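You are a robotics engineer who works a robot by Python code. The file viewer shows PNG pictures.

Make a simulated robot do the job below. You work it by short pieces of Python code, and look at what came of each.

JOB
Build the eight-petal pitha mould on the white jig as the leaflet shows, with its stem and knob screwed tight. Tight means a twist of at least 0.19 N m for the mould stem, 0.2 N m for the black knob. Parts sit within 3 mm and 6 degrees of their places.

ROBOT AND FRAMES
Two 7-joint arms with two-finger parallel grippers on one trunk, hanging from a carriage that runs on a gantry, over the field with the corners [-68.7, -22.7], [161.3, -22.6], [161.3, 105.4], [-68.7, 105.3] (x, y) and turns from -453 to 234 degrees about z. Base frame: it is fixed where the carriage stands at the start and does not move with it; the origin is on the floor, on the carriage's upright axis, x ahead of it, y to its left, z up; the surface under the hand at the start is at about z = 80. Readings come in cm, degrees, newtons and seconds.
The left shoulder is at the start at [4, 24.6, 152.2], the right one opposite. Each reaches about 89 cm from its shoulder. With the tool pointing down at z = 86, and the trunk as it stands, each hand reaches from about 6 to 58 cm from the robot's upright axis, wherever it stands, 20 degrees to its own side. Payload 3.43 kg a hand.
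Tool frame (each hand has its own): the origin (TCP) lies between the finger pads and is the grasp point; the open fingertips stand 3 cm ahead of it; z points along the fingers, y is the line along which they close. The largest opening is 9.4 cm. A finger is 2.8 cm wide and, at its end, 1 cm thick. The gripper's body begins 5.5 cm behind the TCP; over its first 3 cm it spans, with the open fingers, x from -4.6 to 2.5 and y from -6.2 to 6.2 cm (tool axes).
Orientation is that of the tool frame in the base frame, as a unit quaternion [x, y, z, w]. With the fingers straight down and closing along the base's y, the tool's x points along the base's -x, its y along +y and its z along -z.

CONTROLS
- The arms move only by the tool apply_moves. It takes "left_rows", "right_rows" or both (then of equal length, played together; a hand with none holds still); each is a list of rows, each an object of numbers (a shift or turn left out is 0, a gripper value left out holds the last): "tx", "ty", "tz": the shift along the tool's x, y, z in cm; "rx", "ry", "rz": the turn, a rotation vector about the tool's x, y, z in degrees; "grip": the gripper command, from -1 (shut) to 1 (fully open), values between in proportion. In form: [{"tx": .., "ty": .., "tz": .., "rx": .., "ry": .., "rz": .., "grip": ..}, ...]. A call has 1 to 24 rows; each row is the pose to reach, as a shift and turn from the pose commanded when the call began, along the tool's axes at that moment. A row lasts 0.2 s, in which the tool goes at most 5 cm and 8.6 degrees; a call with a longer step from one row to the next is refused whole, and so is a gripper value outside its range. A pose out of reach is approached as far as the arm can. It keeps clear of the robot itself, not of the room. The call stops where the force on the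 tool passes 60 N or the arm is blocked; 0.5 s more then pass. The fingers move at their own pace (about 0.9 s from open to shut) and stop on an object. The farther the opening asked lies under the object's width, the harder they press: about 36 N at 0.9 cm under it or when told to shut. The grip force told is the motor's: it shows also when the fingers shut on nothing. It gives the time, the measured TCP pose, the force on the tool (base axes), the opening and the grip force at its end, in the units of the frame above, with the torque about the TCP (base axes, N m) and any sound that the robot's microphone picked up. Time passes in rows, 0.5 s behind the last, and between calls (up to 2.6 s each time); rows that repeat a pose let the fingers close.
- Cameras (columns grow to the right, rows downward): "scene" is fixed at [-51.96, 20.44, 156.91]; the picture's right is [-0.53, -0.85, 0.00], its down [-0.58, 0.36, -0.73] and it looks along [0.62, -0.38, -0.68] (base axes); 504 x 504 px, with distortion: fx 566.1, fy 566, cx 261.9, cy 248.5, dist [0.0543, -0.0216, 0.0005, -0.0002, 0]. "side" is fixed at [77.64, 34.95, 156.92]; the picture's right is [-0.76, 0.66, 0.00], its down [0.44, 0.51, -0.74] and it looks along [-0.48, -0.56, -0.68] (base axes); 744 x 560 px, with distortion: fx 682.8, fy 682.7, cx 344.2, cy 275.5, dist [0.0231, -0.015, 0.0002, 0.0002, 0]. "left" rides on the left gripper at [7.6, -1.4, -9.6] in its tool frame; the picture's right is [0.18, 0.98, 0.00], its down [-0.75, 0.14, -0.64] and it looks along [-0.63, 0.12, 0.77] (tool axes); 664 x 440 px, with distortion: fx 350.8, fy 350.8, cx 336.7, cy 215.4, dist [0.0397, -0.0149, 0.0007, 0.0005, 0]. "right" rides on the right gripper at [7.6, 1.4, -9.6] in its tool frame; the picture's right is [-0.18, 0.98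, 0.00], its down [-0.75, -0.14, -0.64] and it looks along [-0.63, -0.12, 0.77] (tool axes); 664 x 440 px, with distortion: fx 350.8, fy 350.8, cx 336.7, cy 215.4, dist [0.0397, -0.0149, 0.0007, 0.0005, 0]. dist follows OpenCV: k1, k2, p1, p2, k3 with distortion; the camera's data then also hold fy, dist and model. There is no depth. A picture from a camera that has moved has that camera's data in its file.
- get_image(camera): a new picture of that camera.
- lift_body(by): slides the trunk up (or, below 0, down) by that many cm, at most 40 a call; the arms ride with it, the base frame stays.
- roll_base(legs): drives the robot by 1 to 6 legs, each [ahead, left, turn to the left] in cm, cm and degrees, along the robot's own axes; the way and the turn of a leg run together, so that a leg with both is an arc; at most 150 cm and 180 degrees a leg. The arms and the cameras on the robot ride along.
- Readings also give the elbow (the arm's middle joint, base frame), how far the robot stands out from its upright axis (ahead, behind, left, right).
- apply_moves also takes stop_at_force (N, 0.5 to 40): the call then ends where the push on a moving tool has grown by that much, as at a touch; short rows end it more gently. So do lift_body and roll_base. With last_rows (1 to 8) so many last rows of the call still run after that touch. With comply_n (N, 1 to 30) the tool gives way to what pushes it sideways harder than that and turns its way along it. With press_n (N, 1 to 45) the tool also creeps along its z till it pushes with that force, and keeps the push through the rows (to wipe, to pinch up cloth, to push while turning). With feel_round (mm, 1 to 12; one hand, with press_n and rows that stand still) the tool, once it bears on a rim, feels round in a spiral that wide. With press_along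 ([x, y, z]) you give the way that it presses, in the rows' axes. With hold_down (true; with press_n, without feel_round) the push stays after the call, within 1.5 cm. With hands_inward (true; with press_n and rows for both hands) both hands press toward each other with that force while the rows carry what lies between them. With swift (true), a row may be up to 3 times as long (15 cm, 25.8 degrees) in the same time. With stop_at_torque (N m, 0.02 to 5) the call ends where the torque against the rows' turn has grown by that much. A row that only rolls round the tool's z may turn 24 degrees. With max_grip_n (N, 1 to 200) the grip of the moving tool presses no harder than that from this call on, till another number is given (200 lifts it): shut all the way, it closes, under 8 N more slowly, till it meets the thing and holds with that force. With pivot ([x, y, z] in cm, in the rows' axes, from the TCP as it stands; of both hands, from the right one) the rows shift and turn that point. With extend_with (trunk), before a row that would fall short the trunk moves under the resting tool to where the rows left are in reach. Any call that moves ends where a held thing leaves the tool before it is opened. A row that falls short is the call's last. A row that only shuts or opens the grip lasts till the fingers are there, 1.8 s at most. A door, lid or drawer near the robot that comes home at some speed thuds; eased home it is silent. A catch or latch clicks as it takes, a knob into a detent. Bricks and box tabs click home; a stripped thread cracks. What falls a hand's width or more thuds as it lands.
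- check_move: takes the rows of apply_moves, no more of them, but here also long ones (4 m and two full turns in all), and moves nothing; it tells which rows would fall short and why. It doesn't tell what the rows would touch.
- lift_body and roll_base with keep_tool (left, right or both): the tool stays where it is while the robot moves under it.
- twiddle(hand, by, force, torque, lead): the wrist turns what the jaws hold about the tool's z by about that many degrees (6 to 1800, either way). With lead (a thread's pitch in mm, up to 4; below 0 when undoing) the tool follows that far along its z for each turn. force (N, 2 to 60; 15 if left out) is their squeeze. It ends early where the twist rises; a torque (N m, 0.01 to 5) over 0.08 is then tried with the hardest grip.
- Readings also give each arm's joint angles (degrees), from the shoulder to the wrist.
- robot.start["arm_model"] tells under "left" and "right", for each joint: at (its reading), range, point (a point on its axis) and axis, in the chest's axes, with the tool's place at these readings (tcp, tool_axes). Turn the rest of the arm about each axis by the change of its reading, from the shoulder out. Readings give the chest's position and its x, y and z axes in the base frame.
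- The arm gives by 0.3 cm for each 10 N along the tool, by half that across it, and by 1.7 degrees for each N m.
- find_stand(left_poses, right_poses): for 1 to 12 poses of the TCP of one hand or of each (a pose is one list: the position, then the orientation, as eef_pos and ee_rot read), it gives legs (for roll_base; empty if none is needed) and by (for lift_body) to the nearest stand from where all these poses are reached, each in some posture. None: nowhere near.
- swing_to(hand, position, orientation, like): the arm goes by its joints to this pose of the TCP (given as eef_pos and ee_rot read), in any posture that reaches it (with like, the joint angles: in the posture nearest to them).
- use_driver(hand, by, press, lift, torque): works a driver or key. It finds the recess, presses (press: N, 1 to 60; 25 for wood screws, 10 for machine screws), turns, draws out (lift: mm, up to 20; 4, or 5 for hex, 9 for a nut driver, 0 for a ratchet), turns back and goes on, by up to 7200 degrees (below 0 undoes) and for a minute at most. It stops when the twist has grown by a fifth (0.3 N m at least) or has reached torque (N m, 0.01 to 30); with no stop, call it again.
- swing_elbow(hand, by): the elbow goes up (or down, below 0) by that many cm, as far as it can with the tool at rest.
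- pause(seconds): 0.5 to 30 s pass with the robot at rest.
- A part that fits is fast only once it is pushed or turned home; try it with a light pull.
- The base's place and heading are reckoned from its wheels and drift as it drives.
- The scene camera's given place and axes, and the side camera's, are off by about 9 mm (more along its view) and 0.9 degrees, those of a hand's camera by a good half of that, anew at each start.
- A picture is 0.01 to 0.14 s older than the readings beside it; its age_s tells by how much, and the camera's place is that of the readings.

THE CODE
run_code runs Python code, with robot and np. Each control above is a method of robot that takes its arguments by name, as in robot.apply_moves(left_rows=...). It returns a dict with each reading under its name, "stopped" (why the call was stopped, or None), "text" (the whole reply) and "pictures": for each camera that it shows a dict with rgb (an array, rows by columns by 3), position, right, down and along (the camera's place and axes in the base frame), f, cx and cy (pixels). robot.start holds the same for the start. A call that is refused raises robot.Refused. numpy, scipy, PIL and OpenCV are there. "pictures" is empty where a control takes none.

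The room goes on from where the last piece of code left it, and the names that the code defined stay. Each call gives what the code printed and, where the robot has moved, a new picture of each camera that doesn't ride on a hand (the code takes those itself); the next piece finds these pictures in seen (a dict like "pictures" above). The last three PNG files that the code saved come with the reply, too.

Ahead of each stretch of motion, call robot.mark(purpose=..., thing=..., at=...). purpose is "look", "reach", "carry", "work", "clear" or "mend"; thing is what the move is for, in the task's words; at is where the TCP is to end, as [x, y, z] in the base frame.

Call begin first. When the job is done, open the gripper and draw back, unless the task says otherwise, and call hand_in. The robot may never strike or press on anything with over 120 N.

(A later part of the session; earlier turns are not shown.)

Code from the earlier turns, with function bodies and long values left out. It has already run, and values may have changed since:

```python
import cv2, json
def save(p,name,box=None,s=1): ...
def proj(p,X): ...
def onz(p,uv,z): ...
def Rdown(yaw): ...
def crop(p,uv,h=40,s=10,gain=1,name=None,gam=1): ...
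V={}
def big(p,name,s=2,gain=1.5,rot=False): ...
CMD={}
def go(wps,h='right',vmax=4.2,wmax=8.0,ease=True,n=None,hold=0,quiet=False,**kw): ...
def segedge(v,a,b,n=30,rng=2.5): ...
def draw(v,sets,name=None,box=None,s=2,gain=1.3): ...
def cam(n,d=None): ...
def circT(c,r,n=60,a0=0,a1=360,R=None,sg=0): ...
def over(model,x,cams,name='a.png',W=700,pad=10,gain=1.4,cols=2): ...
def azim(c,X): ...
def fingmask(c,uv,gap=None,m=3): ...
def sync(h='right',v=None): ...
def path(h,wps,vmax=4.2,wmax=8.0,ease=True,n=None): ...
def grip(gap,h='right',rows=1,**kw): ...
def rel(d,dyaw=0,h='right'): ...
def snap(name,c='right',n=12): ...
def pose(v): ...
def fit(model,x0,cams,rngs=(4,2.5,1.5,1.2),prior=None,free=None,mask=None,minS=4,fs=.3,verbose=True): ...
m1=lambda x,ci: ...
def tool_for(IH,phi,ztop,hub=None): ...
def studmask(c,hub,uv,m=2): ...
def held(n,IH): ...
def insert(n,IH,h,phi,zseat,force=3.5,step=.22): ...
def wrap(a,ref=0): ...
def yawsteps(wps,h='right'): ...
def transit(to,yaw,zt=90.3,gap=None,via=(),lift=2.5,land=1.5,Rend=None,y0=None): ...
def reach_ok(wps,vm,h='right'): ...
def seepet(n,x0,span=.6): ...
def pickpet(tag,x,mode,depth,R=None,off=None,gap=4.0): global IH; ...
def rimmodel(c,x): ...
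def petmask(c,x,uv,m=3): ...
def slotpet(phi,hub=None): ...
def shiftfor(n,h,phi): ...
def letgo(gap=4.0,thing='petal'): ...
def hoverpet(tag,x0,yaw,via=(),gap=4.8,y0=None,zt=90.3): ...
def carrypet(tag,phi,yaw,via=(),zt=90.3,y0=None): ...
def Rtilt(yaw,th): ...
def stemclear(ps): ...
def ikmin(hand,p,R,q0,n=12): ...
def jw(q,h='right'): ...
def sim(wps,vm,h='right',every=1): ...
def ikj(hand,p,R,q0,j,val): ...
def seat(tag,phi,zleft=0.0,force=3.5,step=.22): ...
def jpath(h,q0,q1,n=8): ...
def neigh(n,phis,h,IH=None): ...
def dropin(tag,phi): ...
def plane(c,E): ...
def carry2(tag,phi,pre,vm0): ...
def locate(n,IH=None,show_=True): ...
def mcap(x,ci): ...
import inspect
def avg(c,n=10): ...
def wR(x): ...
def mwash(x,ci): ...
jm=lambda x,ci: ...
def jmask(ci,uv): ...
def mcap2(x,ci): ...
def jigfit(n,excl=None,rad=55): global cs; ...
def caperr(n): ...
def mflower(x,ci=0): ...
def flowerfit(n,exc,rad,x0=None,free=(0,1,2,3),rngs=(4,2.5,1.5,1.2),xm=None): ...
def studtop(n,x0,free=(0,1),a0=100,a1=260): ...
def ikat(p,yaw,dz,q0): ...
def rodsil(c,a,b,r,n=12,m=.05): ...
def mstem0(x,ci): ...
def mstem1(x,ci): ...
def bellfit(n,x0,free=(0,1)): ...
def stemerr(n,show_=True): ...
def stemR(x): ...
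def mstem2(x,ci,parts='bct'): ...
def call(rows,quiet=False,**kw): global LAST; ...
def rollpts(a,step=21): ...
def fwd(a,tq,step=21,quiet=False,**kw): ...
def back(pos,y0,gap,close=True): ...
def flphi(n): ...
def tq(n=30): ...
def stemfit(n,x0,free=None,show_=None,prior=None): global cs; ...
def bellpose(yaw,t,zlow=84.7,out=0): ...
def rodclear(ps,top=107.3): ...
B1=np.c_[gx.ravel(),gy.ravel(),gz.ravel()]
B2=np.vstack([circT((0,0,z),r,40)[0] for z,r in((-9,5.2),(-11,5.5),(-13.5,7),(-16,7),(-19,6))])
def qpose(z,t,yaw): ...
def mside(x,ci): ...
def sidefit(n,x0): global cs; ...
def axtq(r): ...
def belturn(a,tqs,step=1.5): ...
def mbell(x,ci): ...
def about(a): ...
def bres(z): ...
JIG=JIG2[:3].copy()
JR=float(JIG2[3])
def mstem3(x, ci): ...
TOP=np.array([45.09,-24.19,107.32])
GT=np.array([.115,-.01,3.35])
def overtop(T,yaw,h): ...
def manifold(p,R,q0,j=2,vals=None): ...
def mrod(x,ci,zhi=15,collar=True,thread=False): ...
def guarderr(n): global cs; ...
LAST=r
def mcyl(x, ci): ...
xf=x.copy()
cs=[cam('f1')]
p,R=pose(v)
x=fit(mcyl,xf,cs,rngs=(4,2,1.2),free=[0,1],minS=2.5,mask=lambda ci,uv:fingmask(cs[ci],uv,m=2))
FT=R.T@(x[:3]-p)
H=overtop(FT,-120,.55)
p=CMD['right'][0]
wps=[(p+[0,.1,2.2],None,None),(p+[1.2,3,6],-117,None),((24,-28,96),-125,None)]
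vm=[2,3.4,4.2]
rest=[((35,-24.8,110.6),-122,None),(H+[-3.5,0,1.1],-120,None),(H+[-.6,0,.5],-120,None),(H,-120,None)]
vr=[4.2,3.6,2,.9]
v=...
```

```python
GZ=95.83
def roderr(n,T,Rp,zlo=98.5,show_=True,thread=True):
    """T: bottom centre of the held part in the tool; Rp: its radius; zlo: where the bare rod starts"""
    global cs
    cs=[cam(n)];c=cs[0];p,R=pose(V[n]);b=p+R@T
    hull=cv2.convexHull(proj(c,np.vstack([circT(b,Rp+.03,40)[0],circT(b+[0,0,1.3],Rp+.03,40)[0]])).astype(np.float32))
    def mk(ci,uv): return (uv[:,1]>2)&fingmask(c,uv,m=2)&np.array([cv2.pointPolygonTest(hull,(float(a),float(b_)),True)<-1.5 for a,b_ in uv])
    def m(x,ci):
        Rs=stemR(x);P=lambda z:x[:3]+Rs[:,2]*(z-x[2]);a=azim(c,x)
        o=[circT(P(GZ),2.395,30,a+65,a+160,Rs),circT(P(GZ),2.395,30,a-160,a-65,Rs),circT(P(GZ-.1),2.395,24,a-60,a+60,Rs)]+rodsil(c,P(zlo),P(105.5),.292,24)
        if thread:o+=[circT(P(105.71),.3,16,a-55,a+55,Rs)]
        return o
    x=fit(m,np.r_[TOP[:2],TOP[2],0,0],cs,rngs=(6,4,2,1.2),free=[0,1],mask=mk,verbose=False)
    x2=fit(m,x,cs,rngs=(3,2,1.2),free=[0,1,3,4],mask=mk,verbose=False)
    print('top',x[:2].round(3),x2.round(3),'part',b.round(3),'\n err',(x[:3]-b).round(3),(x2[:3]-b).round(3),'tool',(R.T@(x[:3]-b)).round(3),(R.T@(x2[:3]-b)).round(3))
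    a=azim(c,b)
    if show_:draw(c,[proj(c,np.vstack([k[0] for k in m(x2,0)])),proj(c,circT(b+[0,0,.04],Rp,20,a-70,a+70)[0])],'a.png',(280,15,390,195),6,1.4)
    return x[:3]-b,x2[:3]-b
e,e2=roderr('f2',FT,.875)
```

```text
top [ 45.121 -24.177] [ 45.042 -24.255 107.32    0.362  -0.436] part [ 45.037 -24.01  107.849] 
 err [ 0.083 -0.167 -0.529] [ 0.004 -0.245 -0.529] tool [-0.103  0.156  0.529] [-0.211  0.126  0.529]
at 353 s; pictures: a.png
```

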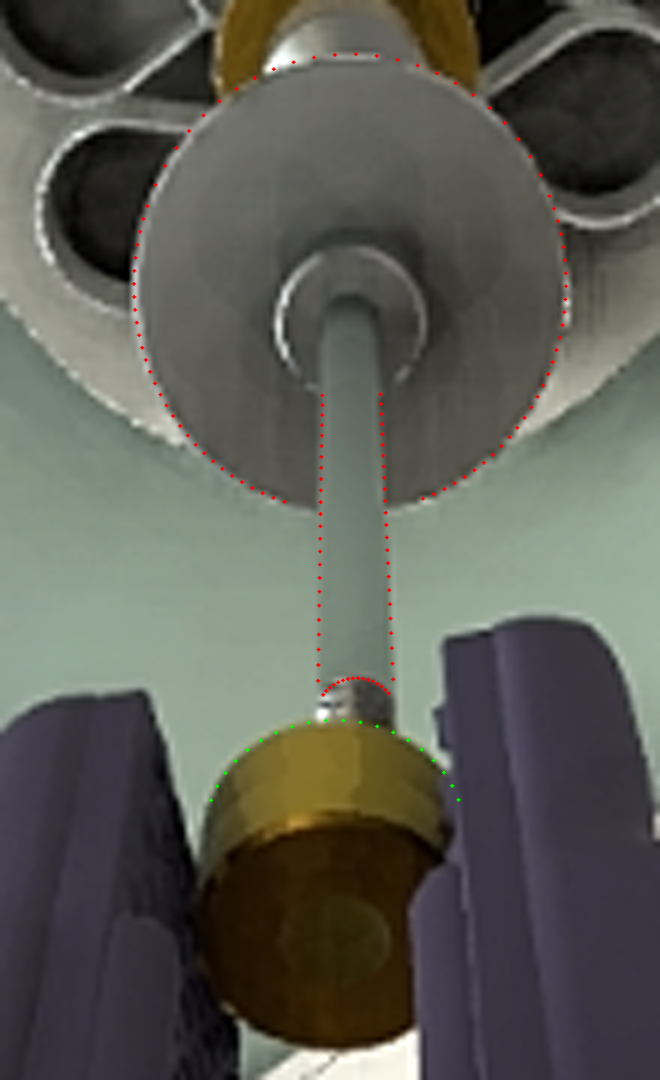

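```python
for n in('g6','g7'):
    cs=[cam(n)];c=cs[0];p,R=pose(V[n]);b=p+R@GT;a=azim(c,b)
    m=lambda x,ci:[circT(x[:3],.3,16,a-55,a+55)]+rodsil(c,(x[0],x[1],101),(x[0],x[1],105.4),.292,24)
    if n=='g6':b6=b
    x=fit(m,[b6[0],b6[1],105.71],cs,rngs=(5,3,2,1.2),free=[2]);x2=fit(m,x,cs,rngs=(2,1.2));print(n,p,b)
a=draw(c,[proj(c,np.vstack([k[0] for k in m(x,0)]))],None,(300,170,370,300),7,1.8)
cs=[cam('f2')];c=cs[0];a_=azim(c,TOP)
j=fit(lambda x,ci:[circT(x[:3],JR,240)],JIG,cs,rngs=(4,2,1.2),free=[0,1,2],mask=lambda ci,uv:(uv[:,1]>2)&(np.abs(uv[:,0]-338)>34))
j=fit(lambda x,ci:[circT(x[:3],JR,240)],JIG,cs,rngs=(4,2,1.2),free=[0,1],mask=lambda ci,uv:(uv[:,1]>2)&(np.abs(uv[:,0]-338)>34))
x=fit(lambda x,ci:[circT(x[:3],x[3],30,a_+65,a_+160),circT(x[:3],x[3],30,a_-160,a_-65),circT(x[:3]-[0,0,.1],x[3],24,a_-60,a_+60)],[45.1,-24.2,GZ,2.395],cs,free=[0,1,3])
x=fit(lambda x,ci:[circT(x[:3],x[3],40,a_-140,a_+140)],[45.1,-24.2,GZ+.78,.76],cs,free=[0,1,3])
save(a,'a.png')
```

```text
fit [ 45.077 -24.234 105.741] n 50 med 0.185
fit [ 45.048 -24.181 105.799] n 53 med 0.139
g6 [ 45.154 -24.299 102.722] [ 45.077 -24.234  99.372]
fit [ 45.077 -24.234 105.781] n 35 med 0.938
fit [ 45.063 -24.144 105.873] n 60 med 0.092
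g7 [ 45.211 -24.279 102.769] [ 45.106 -24.197  99.42 ]
fit [ 45.109 -24.153  82.619] n 95 med 0.105
fit [ 45.054 -24.217  82.447] n 95 med 0.189
fit [ 45.135 -24.185  95.83    2.397] n 82 med 0.173
fit [ 45.109 -24.214  96.61    0.817] n 35 med 0.095
at 353 s; pictures: a.png
```

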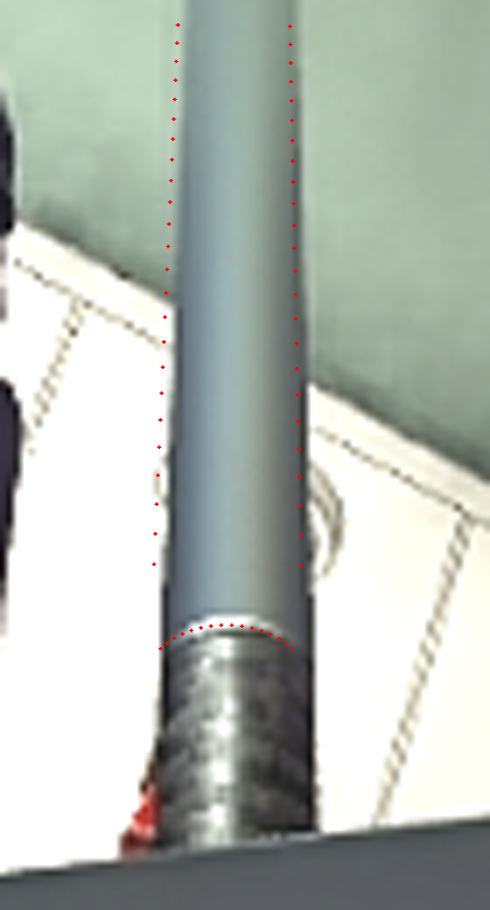

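```python
exec(inspect.getsource(roderr).replace('105.71','105.8'))
go([rel([.057,-.17,-.28])],n=2,hold=1,stop_at_force=3)
snap('f3');e,e2=roderr('f3',FT,.875)
```

```text
t=353.4 stopped=None
 right pos=[45.11, -24.16, 110.72] yaw=-120.10 z=[ 0.002  0.001 -1.   ] F=[0.0, -0.1, -1.0] T=[-0.01, -0.01, -0.01] gap=1.67 gf=19.6 q=[13.8, -8.5, -32.3, 88.5, 1.6, -104.6, 91.1] 
  ["right joints allow a turn about the tool's z of: [130.0, -10.0]", 'stops so far: 2, the hardest at 66 N']
  cmd [ 45.175 -24.312 110.838] err [-0.065  0.152 -0.118] trunk [-70.7, 7.4]
top [ 45.159 -24.167] [ 45.122 -24.195 107.32    0.129  -0.266] part [ 45.164 -24.181 107.51 ] 
 err [-0.005  0.014 -0.19 ] [-0.042 -0.014 -0.19 ] tool [ 0.009 -0.011  0.19 ] [-0.034 -0.029  0.19 ]
at 353 s; pictures: scene, side, a.png
```

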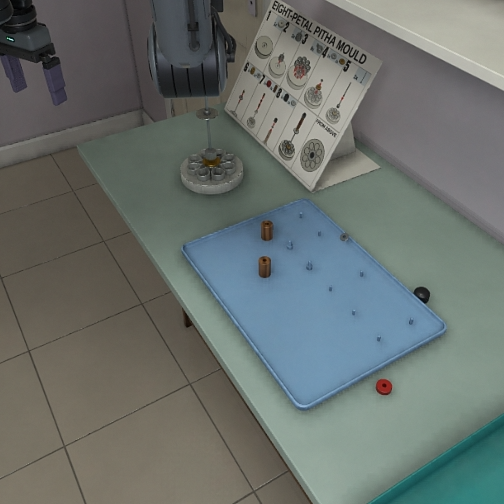

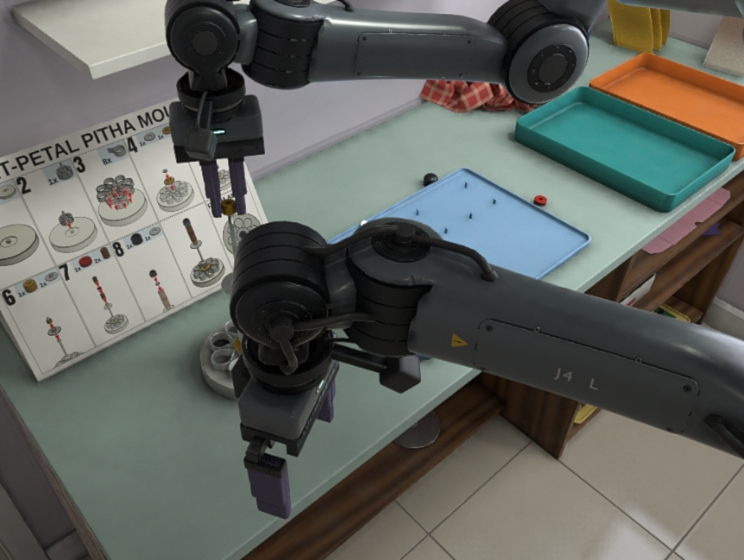

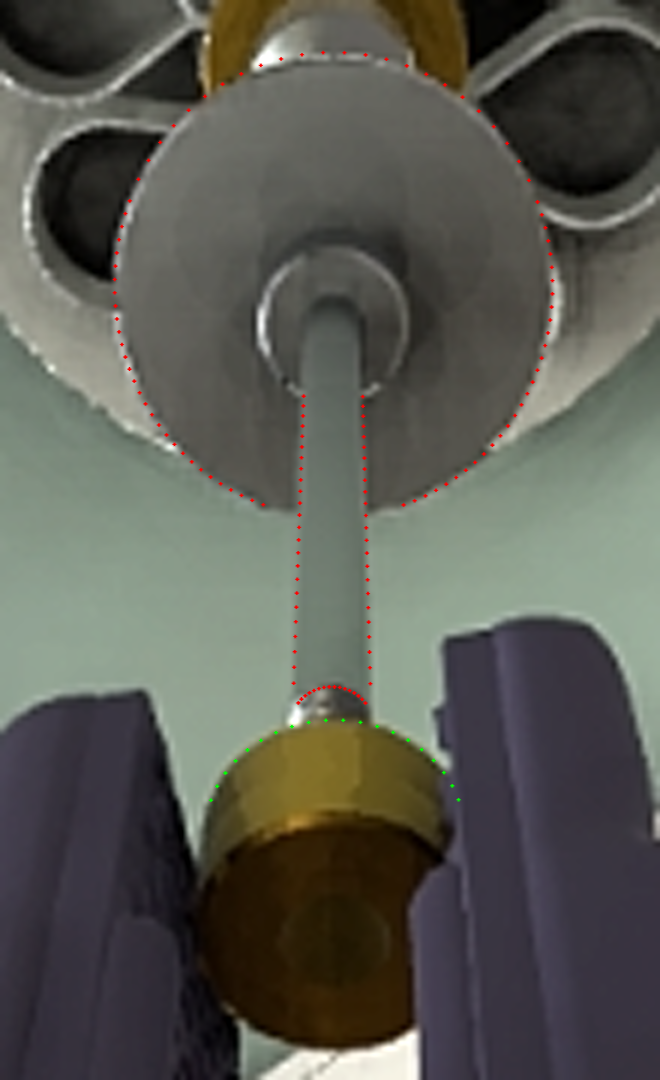

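```python
go([rel([-.02,.01,-.9]),rel([-.02,.01,-8.0])],vmax=[.15,.5],ease=False,stop_at_force=3)
v=snap('f4');crop(v,(334,150),145,3,1.3,'b.png');
if LAST['right_eef_pos'][2]>110: e,e2=roderr('f4',FT,.875)
```

```text
t=358.0 stopped=None
 right pos=[45.17, -24.13, 102.8] yaw=-120.10 z=[ 0.002  0.001 -1.   ] F=[0.6, 0.2, -0.2] T=[-0.02, -0.01, -0.01] gap=1.67 gf=19.5 q=[12.8, -8.2, -32.3, 77.1, 2.3, -92.2, 90.3] 
  ["right joints allow a turn about the tool's z of: [40.0, -360.0]", 'stops so far: 2, the hardest at 66 N']
  cmd [ 45.155 -24.302 102.838] err [ 0.015  0.172 -0.038] trunk [-70.7, 7.4]
at 358 s; pictures: scene, side, b.png
```

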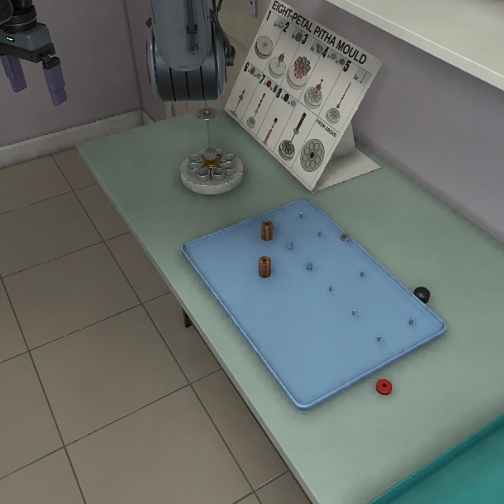

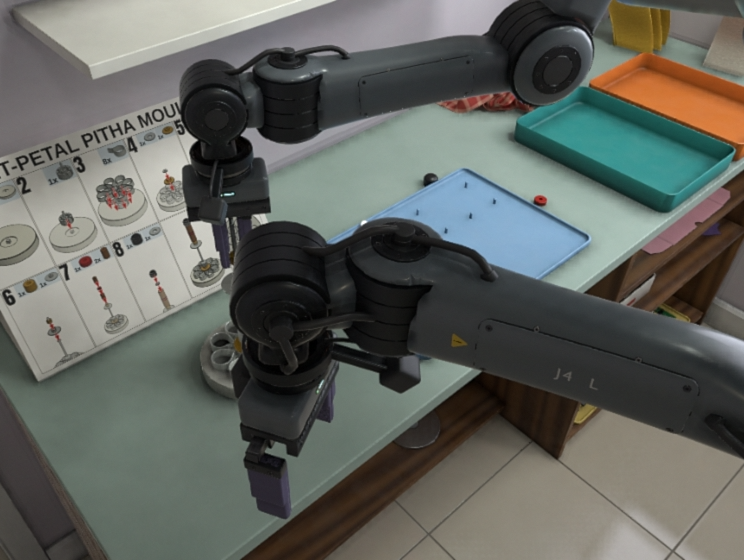

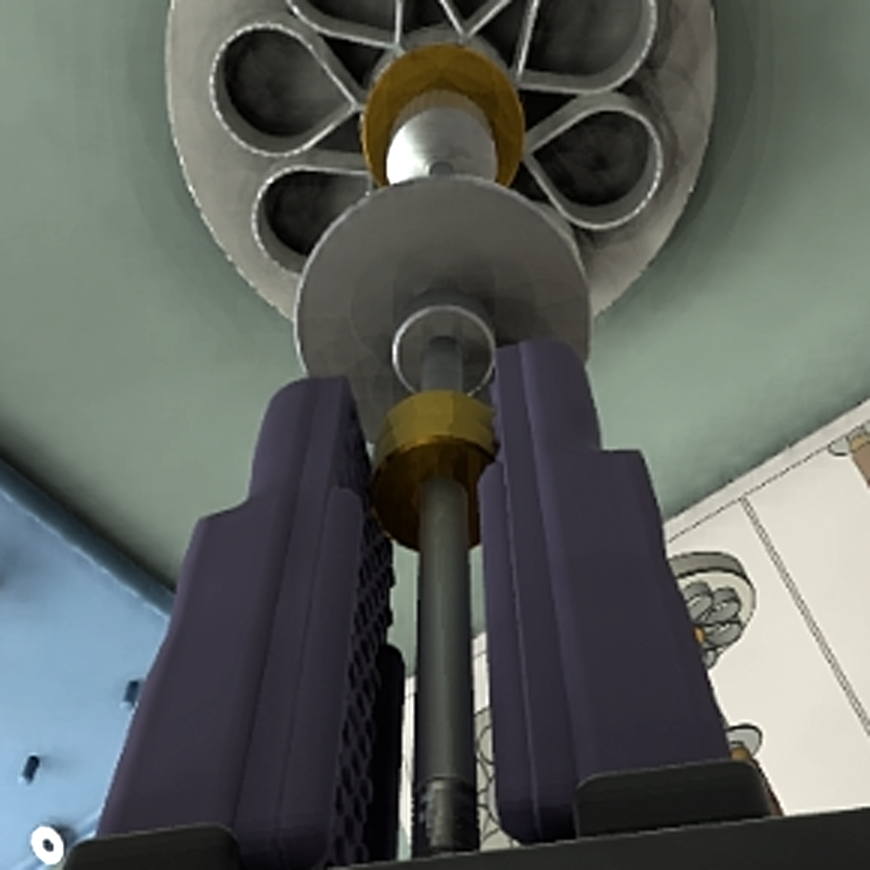

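```python
letgo(3.8,'brass ferrule')
v=snap('f5');cs=[cam('f5')]
x=fit(mcyl,[45.12,-24.19,96.62,.875,97.93,.34],cs,rngs=(4,2,1.2),free=[0,1],minS=2.5,mask=lambda ci,uv:fingmask(cs[ci],uv,m=2)&((abs(uv[:,0]-337)>9)|(uv[:,1]<125)))
a=over(mcyl,x,cs,None,500,cols=1)
WA=np.array([20.33,-23.45]);WB=np.array([11.88,-17.65])
p=CMD['right'][0];u=Rdown(-120)[:,0]
wps=[(p-u*3.6+[0,0,1.0],None,None),((35.5,-27,103.3),-120,None),((24,-24.6,95),-120,None),((20.7,-23.55,90.5),-120,None),((*WA,88.0),-120,None)];vm=[2.2,3.8,4.2,3.5,2]
CAMB=np.array([(x_,y_,z_) for x_ in(3,5,7,9,10.5) for y_ in(-1,1.4,3.8) for z_ in(-7.5,-10,-13)]);BODY=np.vstack([B1,B2,CAMB]);AX=TOP[:2]
print(rodclear(path('right',wps,vm),107.4))
if reach_ok(wps,vm):
    robot.mark(purpose='reach',thing='wooden grip',at=[*map(float,WA),85.65])
    go(wps,vmax=vm);print(LAST['right_elbow'])
    v=snap('a0');save(np.hstack([a,crop(v,(334,130),125,2,1.3)]),'a.png')
```

```text
fit [ 45.039 -24.221  96.62    0.875  97.93    0.34 ] n 55 med 0.266
[ 1.2  1.7  2.7  3.8  4.9  7.3 10.4 13.4 15.6 17.4 17.7 17.8]
12 every row is in reach
t=361.5 stopped=None
 right pos=[20.07, -23.43, 87.94] yaw=-120.10 z=[ 0.002  0.004 -1.   ] F=[0.2, 0.2, -0.2] T=[0.01, 0.02, -0.02] gap=3.79 gf=0.0 q=[-13.4, 4.3, -10.5, 84.7, -5.3, -70.7, 75.6] 
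  ["right joints allow a turn about the tool's z of: [80.0, -360.0]", 'stops so far: 2, the hardest at 66 N']
  cmd [ 20.33 -23.45  88.  ] err [-0.26  0.02 -0.06] trunk [-70.7, 7.4]
[-1.48, 1.4, 121.95]
at 362 s; pictures: scene, side, a.png
```

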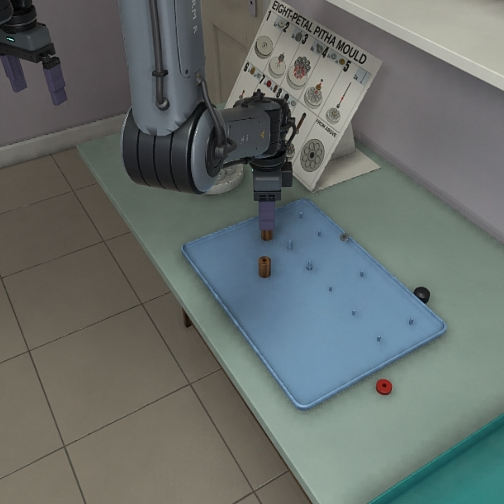

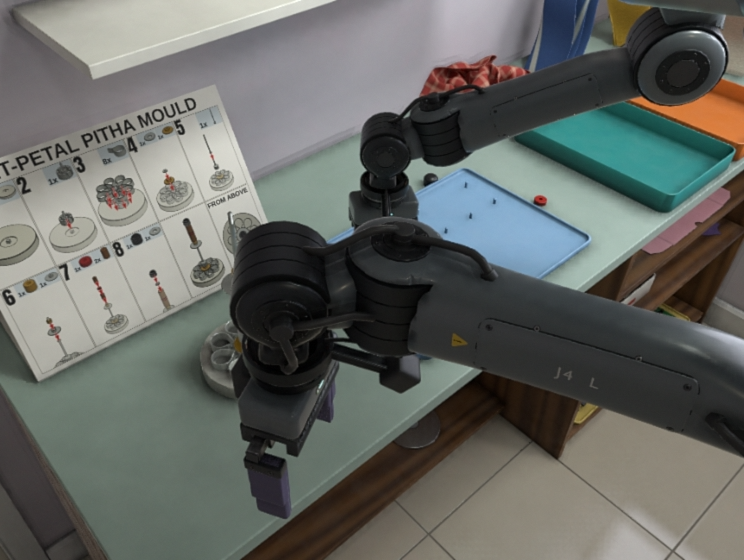

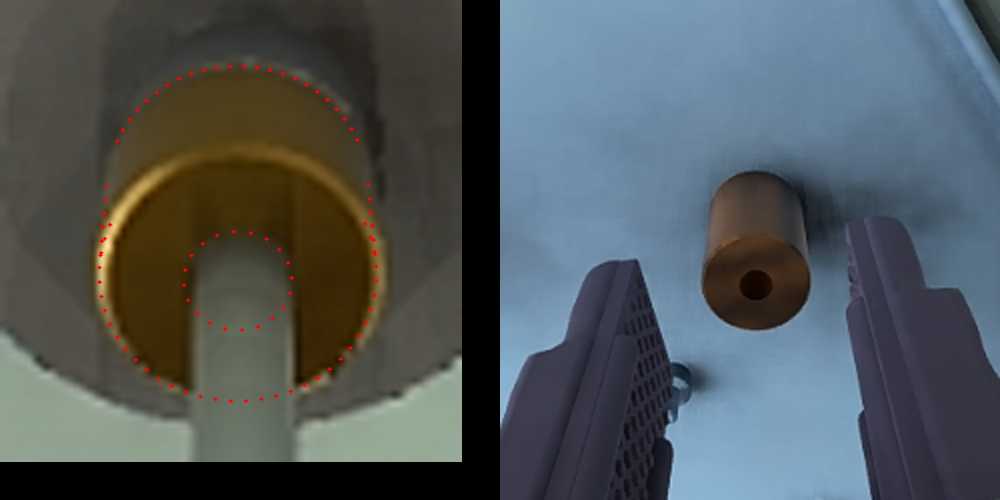

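```python
def pickcyl(n,n1,x0,ztcp,gap,yaw,force=22,free=(0,1,3,4,5)):
    global cs
    cs=[cam(n)];x=fit(mcyl,x0,cs,rngs=(6,4,2,1.2),free=list(free),minS=2.5,mask=lambda ci,uv:fingmask(cs[ci],uv,m=2));x_=x.copy()
    a=over(mcyl,x,cs,None,600,cols=1)
    sync('right',n);CMD['right'][1]=Rdown(yaw)
    go([((x[0],x[1],ztcp),None,gap)],vmax=.6,stop_at_force=4)
    if LAST['stopped']: save(a,'a.png');return None,None
    grip(0,max_grip_n=force)
    v=snap(n1);cs=[cam(n1)];p,R=pose(v)
    x=fit(mcyl,x_,cs,rngs=(4,2,1.2),free=[0,1],minS=2.5,mask=lambda ci,uv:fingmask(cs[ci],uv,m=2));T=R.T@(x[:3]-p);print('in tool',T,R[:,2])
    save(np.hstack([a,over(mcyl,x,cs,None,600,cols=1)]),'a.png');return T,x
AT,xa=pickcyl('a0','a1',[*WA,80.6,1.1,84.3,.34],85.65,3.4,-120)
```

```text
fit [ 20.152 -23.407  80.6     1.139  84.085   0.343] n 90 med 0.094
t=362.9 stopped=None
 right pos=[20.32, -23.52, 85.77] yaw=-120.10 z=[ 0.002  0.004 -1.   ] F=[0.2, 0.2, 1.3] T=[0.01, 0.01, 0.02] gap=3.37 gf=0.2 q=[-11.5, 4.1, -11.1, 79.1, -4.6, -67.1, 75.3] 
  ["right joints allow a turn about the tool's z of: [70.0, -360.0]", 'stops so far: 2, the hardest at 66 N']
  cmd [ 20.152 -23.407  85.65 ] err [ 0.168 -0.113  0.12 ] trunk [-70.7, 7.4]
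t=364.1 stopped=None
 right pos=[20.31, -23.52, 85.76] yaw=-120.10 z=[ 0.002  0.004 -1.   ] F=[0.0, 0.1, 0.2] T=[0.01, -0.05, -0.02] gap=2.19 gf=20.0 q=[-11.5, 4.1, -11.1, 79.1, -4.6, -67.1, 75.3] 
  ["right joints allow a turn about the tool's z of: [70.0, -360.0]", 'stops so far: 2, the hardest at 66 N']
  cmd [ 20.152 -23.407  85.65 ] err [ 0.158 -0.113  0.11 ] trunk [-70.7, 7.4]
fit [ 20.219 -23.426  80.6     1.139  84.085   0.343] n 57 med 0.184
in tool [-0.083 -0.     5.053] [ 0.     0.003 -1.   ]
at 364 s; pictures: scene, side, a.png
```

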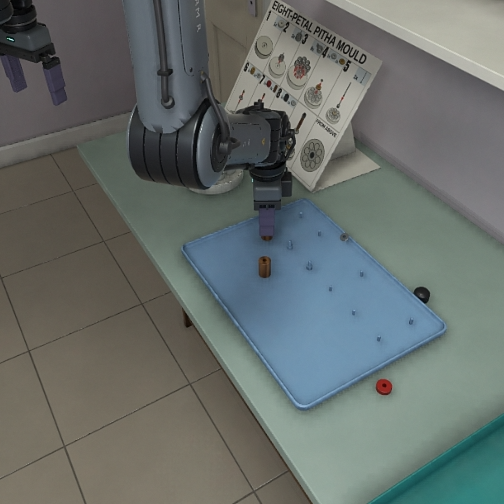

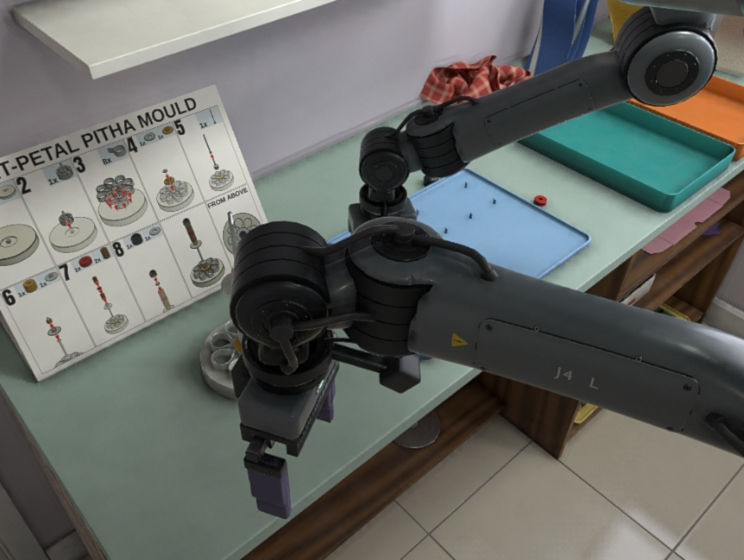

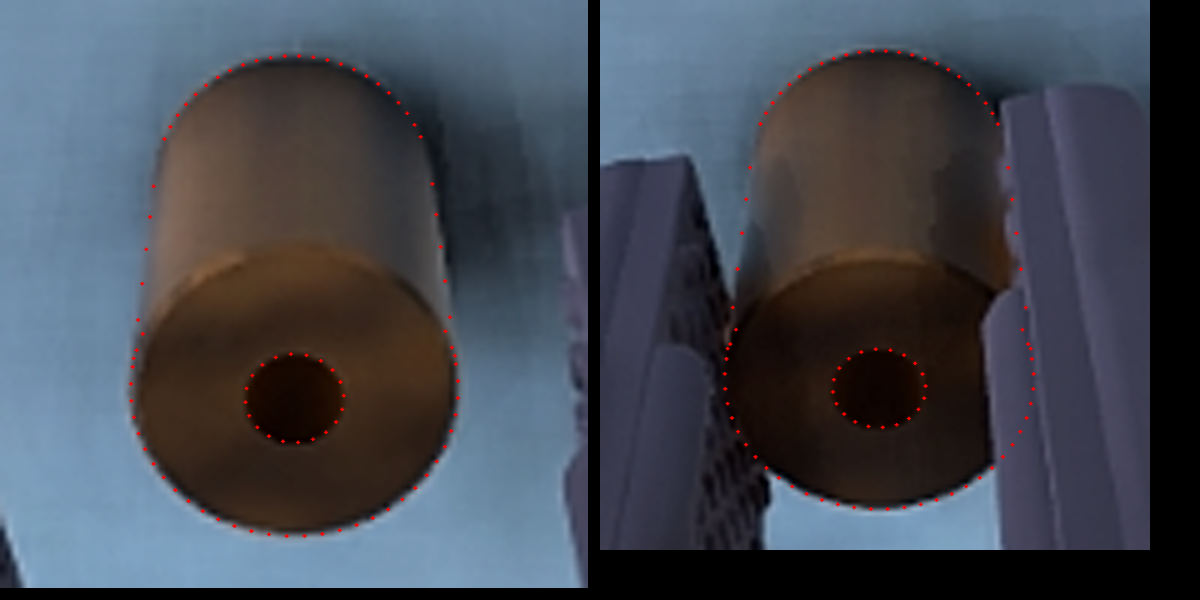

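```python
def carrytop(T,thing,zend,first,yaw=-120,h=.5):
    H=overtop(T,yaw,h);p=CMD['right'][0]
    wps=first+[(H+[-9.5,-.3,-.6],yaw,None),(H+[-3.5,0,1.0],yaw,None),(H+[-.6,0,.5],yaw,None),(H,yaw,None)];vm=[1.6,3.2,4.2,4.2,4.2][:len(first)]+[4.2,3.6,2,.9]
    if reach_ok(wps,vm):
        robot.mark(purpose='carry',thing=thing,at=[float(H[0]),float(H[1]),zend])
        go(wps,vmax=vm,hold=1);print(LAST['right_elbow']);return True
p=CMD['right'][0]
if carrytop(AT,'wooden grip',103.0,[(p+[0,0,2.2],None,None),(p+[1.2,-.2,6],None,None),((27,-24.5,102),-120,None)]):
    snap('a2');e,e2=roderr('a2',AT,1.139,zlo=100.5,thread=False)
```

```text
15 every row is in reach
t=367.4 stopped=None
 right pos=[45.32, -24.11, 112.89] yaw=-120.10 z=[ 0.002  0.001 -1.   ] F=[0.0, -0.7, -0.4] T=[-0.03, -0.04, 0.02] gap=2.19 gf=19.5 q=[14.5, -9.2, -31.9, 90.6, 0.3, -107.7, 92.1] 
  ["right joints allow a turn about the tool's z of: [120.0, 0.0]", 'stops so far: 2, the hardest at 66 N']
  cmd [ 45.132 -24.118 112.873] err [0.188 0.008 0.017] trunk [-70.7, 7.4]
[14.1, -7.81, 123.69]
top [ 45.157 -24.141] [ 44.99  -24.262 107.32    0.537  -0.934] part [ 45.284 -24.13  107.866] 
 err [-0.126 -0.01  -0.546] [-0.294 -0.132 -0.546] tool [-0.073 -0.104  0.546] [-0.262 -0.188  0.546]
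at 367 s; pictures: scene, side, a.png
```

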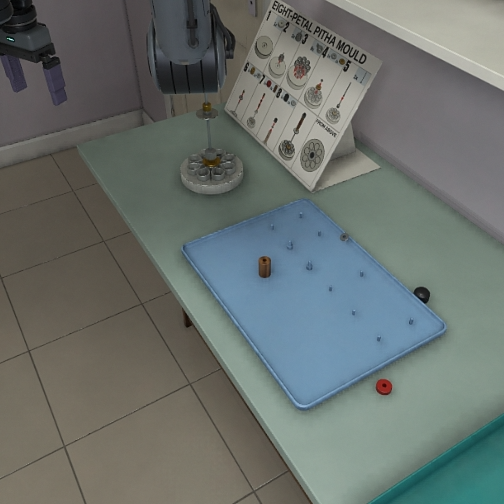

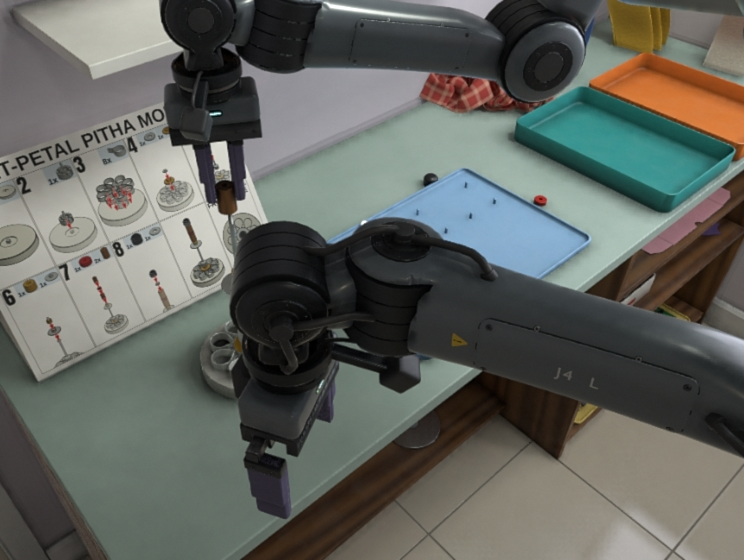

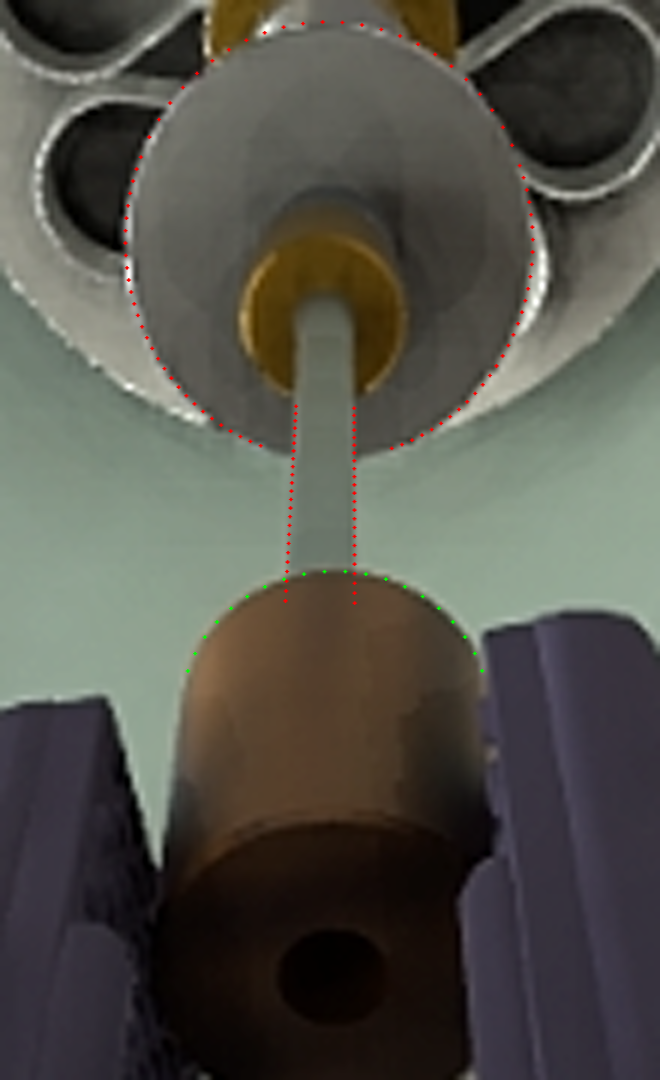

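```python
def roderr2(n,T,Rp,zlo,hp=1.3,zhi=105.5):
    global cs
    cs=[cam(n)];c=cs[0];p,R=pose(V[n]);b=p+R@T;a=azim(c,TOP)
    hull=cv2.convexHull(proj(c,np.vstack([circT(b,Rp+.03,40)[0],circT(b+[0,0,hp],Rp+.03,40)[0]])).astype(np.float32))
    def mk(ci,uv): return (uv[:,1]>2)&fingmask(c,uv,m=2)&np.array([cv2.pointPolygonTest(hull,(float(a),float(b_)),True)<-1.5 for a,b_ in uv])
    mg=lambda x,ci:[circT((x[0],x[1],GZ),2.395,30,a+65,a+160),circT((x[0],x[1],GZ),2.395,30,a-160,a-65),circT((x[0],x[1],GZ-.1),2.395,24,a-60,a+60)]
    g=fit(mg,TOP[:2],cs,rngs=(6,4,2,1.2),mask=mk,verbose=False)
    ey=R[:2,1];mr=lambda x,ci:rodsil(c,(*(g+ey*x[0]),zlo),(*(g+ey*x[0]),zhi),.292,30)
    s=fit(mr,[0.],cs,rngs=(3,2,1.2),mask=mk,verbose=False);top=np.r_[g+ey*s[0]-.02*R[:2,0],TOP[2]]
    mp=lambda x,ci:[circT((x[0],x[1],b[2]+.04),Rp,24,a-60,a+60)]
    bb=fit(mp,b[:2],cs,rngs=(2,1.2),mask=lambda ci,uv:fingmask(c,uv,m=2),verbose=False)
    print('guard',g.round(3),'rod dy',s.round(3),'part',b.round(3),'seen-assumed',(bb-b[:2]).round(3),'\n err',(top-b).round(3),'tool',(R.T@(top-b)).round(3))
    draw(c,[proj(c,np.vstack([k[0] for k in mg(g,0)+mr(s,0)])),proj(c,mp(b,0)[0][0])],'a.png',(280,15,390,195),6,1.4)
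    return top-b
roderr2('f3',FT,.875,98.5)
e=roderr2('a2',AT,1.139,100.5)
go([rel([e[0],e[1],-.3])],n=2,hold=1,stop_at_force=3)
snap('a3');e=roderr2('a3',AT,1.139,100.5)
```

```text
guard [ 45.178 -24.171] rod dy [-0.026] part [ 45.164 -24.181 107.51 ] seen-assumed [0.002 0.001] 
 err [-0.018  0.005 -0.19 ] tool [-0.005 -0.018  0.19 ]
guard [ 45.181 -24.153] rod dy [-0.046] part [ 45.284 -24.13  107.866] seen-assumed [ 0.01  -0.001] 
 err [-0.153 -0.017 -0.546] tool [-0.092 -0.123  0.546]
t=368.3 stopped=None
 right pos=[45.31, -24.21, 112.49] yaw=-120.10 z=[ 0.002  0.004 -1.   ] F=[0.3, 0.5, 0.1] T=[-0.01, 0.02, -0.03] gap=2.19 gf=19.6 q=[14.1, -8.9, -31.8, 90.5, 0.3, -107.2, 91.9] 
  ["right joints allow a turn about the tool's z of: [120.0, 0.0]", 'stops so far: 2, the hardest at 66 N']
  cmd [ 44.979 -24.135 112.573] err [ 0.331 -0.075 -0.083] trunk [-70.7, 7.4]
guard [ 45.193 -24.169] rod dy [-0.028] part [ 45.107 -24.173 107.43 ] seen-assumed [ 0.01  -0.003] 
 err [ 0.051  0.001 -0.11 ] tool [0.026 0.044 0.11 ]
at 368 s; pictures: scene, side, a.png
```

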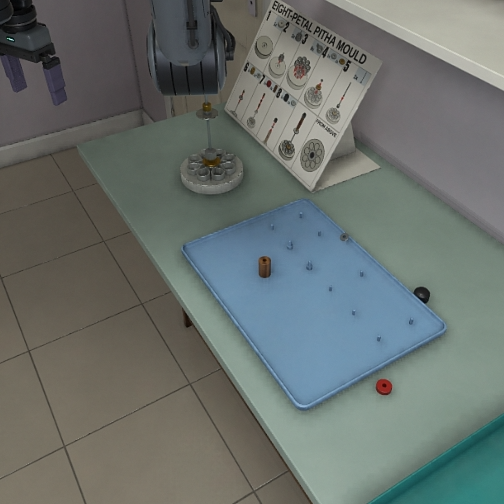

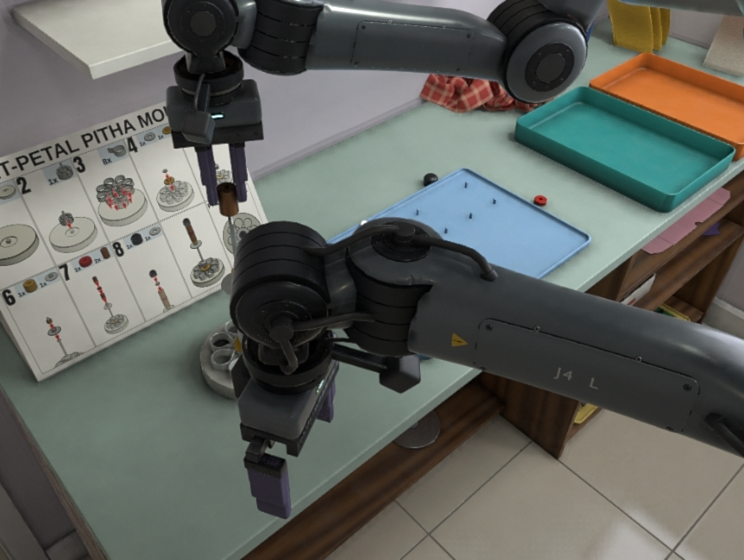

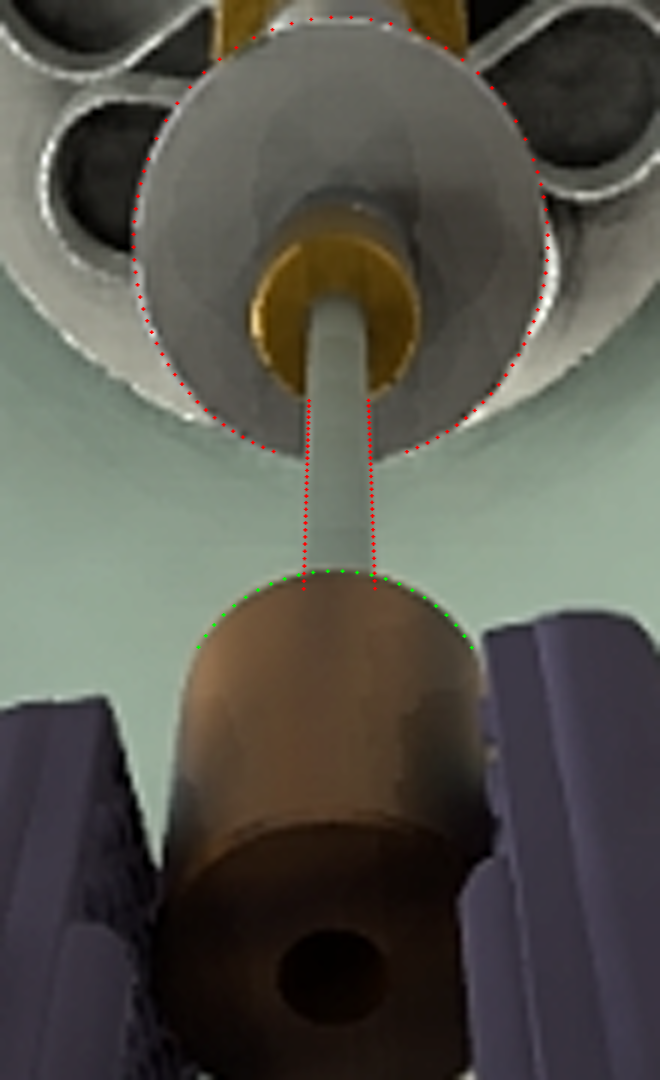

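```python
go([rel([.04,0,-.1]),rel([.04,0,-.8]),rel([.04,0,-9.0]),rel([.04,0,-9.6])],vmax=[.1,.17,.5,.25],ease=False,stop_at_force=3)
v=snap('a4');crop(v,(334,150),145,3,1.3,'b.png');print(pose(v)[0])
if LAST['right_eef_pos'][2]>110: e=roderr2('a4',AT,1.139,100.5)
```

```text
t=373.9 stopped=stopped in row 24 (right hand): the force on the tool changed by as much as was asked; the commanded pose now lies on the row's line, as far along as the tool got
 right pos=[45.22, -24.13, 103.12] yaw=-120.10 z=[ 0.002  0.004 -1.   ] F=[-0.2, -0.1, 0.2] T=[0.0, 0.02, 0.0] gap=2.19 gf=19.6 q=[12.9, -8.3, -32.1, 77.4, 1.3, -92.7, 91.1] 
  ["right joints allow a turn about the tool's z of: [50.0, -360.0]", 'stops so far: 2, the hardest at 66 N', "stopped in row 24 (right hand): the force on the tool changed by as much as was asked; the commanded pose now lies on the row's line, as far along as the tool got"]
  cmd [ 45.22 -24.13 103.12] err [0. 0. 0.] trunk [-70.7, 7.4]
[ 45.182 -24.093 103.102]
at 374 s; pictures: scene, side, b.png
```

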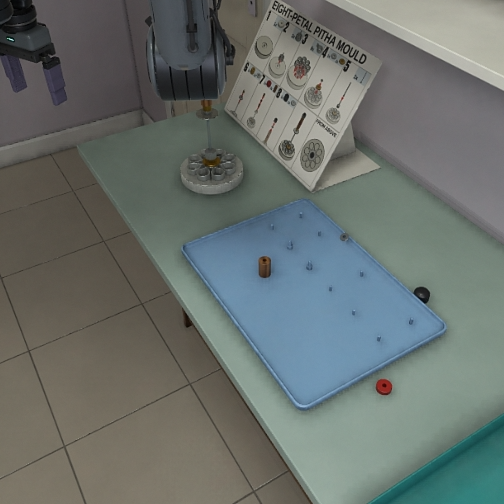

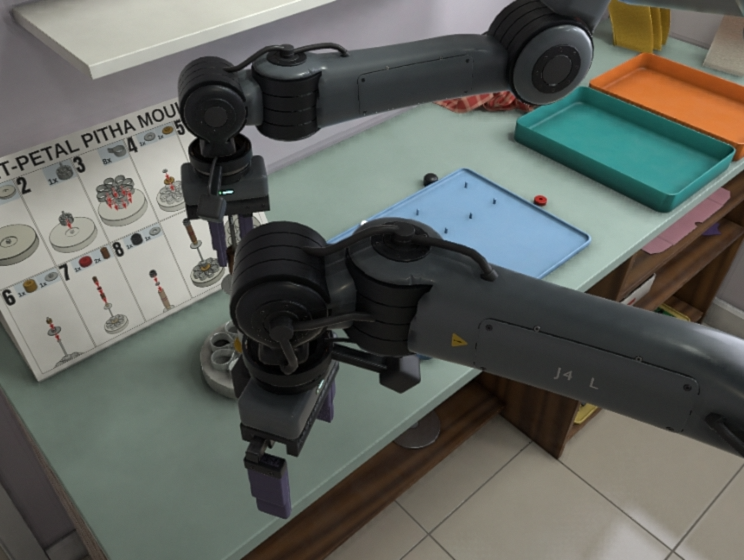

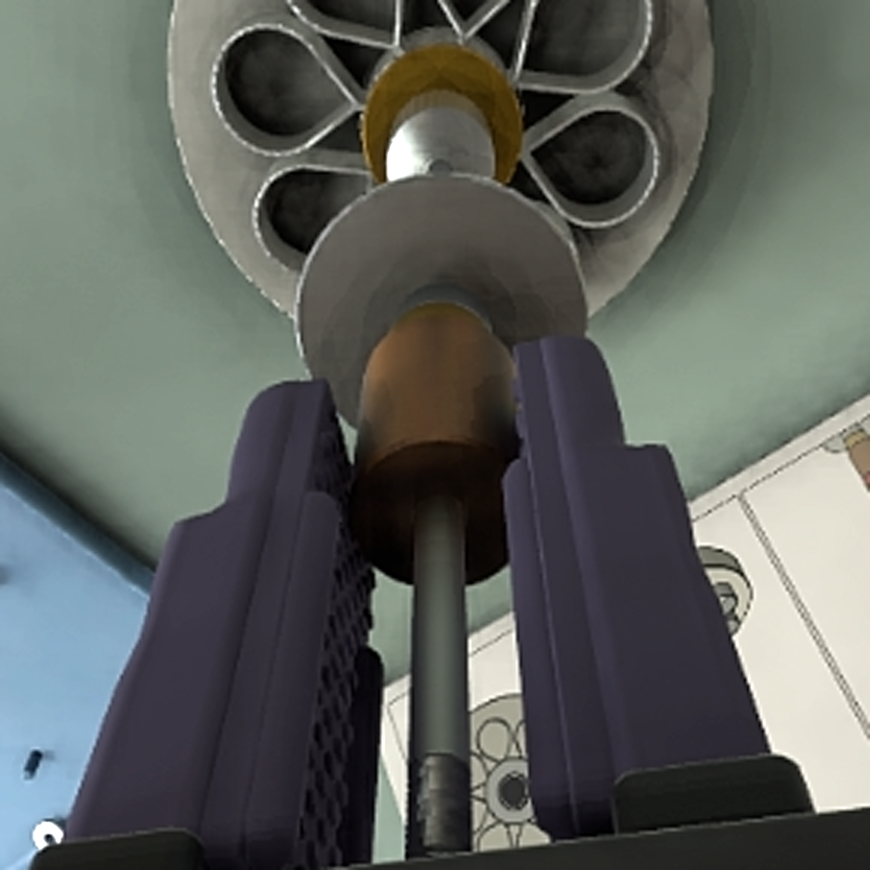

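```python
letgo(4.0,'wooden grip');snap('a5')
cs=[cam('s0'),cam('s1')]
x0=np.r_[onz(cs[0],(187.5,123.5),80.9)[:2],80.05,1.25,80.9,.34]
xr=fit(mcyl,x0,cs,rngs=(4,2,1.2),free=[0,1,3,4,5],minS=2.5)
c=cs[0];E=segedge(V['s0'],(100,76),(300,108),30,6);print(onz(c,E[[0,-1]],81.0))
RG=xr[:2]
p=CMD['right'][0];u=Rdown(-120)[:,0]
wps=[(p-u*3.8+[0,0,1.0],None,None),((35.5,-28,103.5),-122,None),((5,-29,95),-155,None),((-13,-23.5,89.5),-176,None),((-17.8,-21.1,87),-180,None),((*RG,84.8),-180,None)];vm=[2.2,3.8,4.4,4.4,3.5,1.8]
print(rodclear(path('right',wps,vm),107.4))
if reach_ok(wps,vm):
    robot.mark(purpose='reach',thing='red ring',at=[*map(float,RG),83.25])
    go(wps,vmax=vm);print(LAST['right_elbow'])
    v=snap('r0n');big(v,'a.png')
```

```text
fit [-18.558 -20.672  80.05    1.2    80.899   0.331] n 181 med 0.093
[[-15.524 -14.47   81.   ]
 [-15.523 -30.122  81.   ]]
[ 1.4  1.9  2.9  3.9  4.4  5.9  8.8 12.2 16.  19.8 23.7 27.6 31.5 35.3 39.1 43.1 47.1 50.  52.5 53.  53.1]
21 every row is in reach
t=379.4 stopped=None
 right pos=[-18.63, -20.98, 84.82] yaw=-180.00 z=[ 0.  0. -1.] F=[-0.2, 0.1, -0.5] T=[0.01, 0.01, -0.03] gap=3.99 gf=0.1 q=[-10.6, -6.8, 68.5, 75.5, -17.0, -64.3, 66.3] 
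  ["right joints allow a turn about the tool's z of: [240.0, -360.0]", 'stops so far: 2, the hardest at 66 N']
  cmd [-18.558 -20.672  84.8  ] err [-0.072 -0.308  0.02 ] trunk [-70.7, 7.4]
[0.91, 2.99, 121.92]
at 379 s; pictures: scene, side, a.png
```

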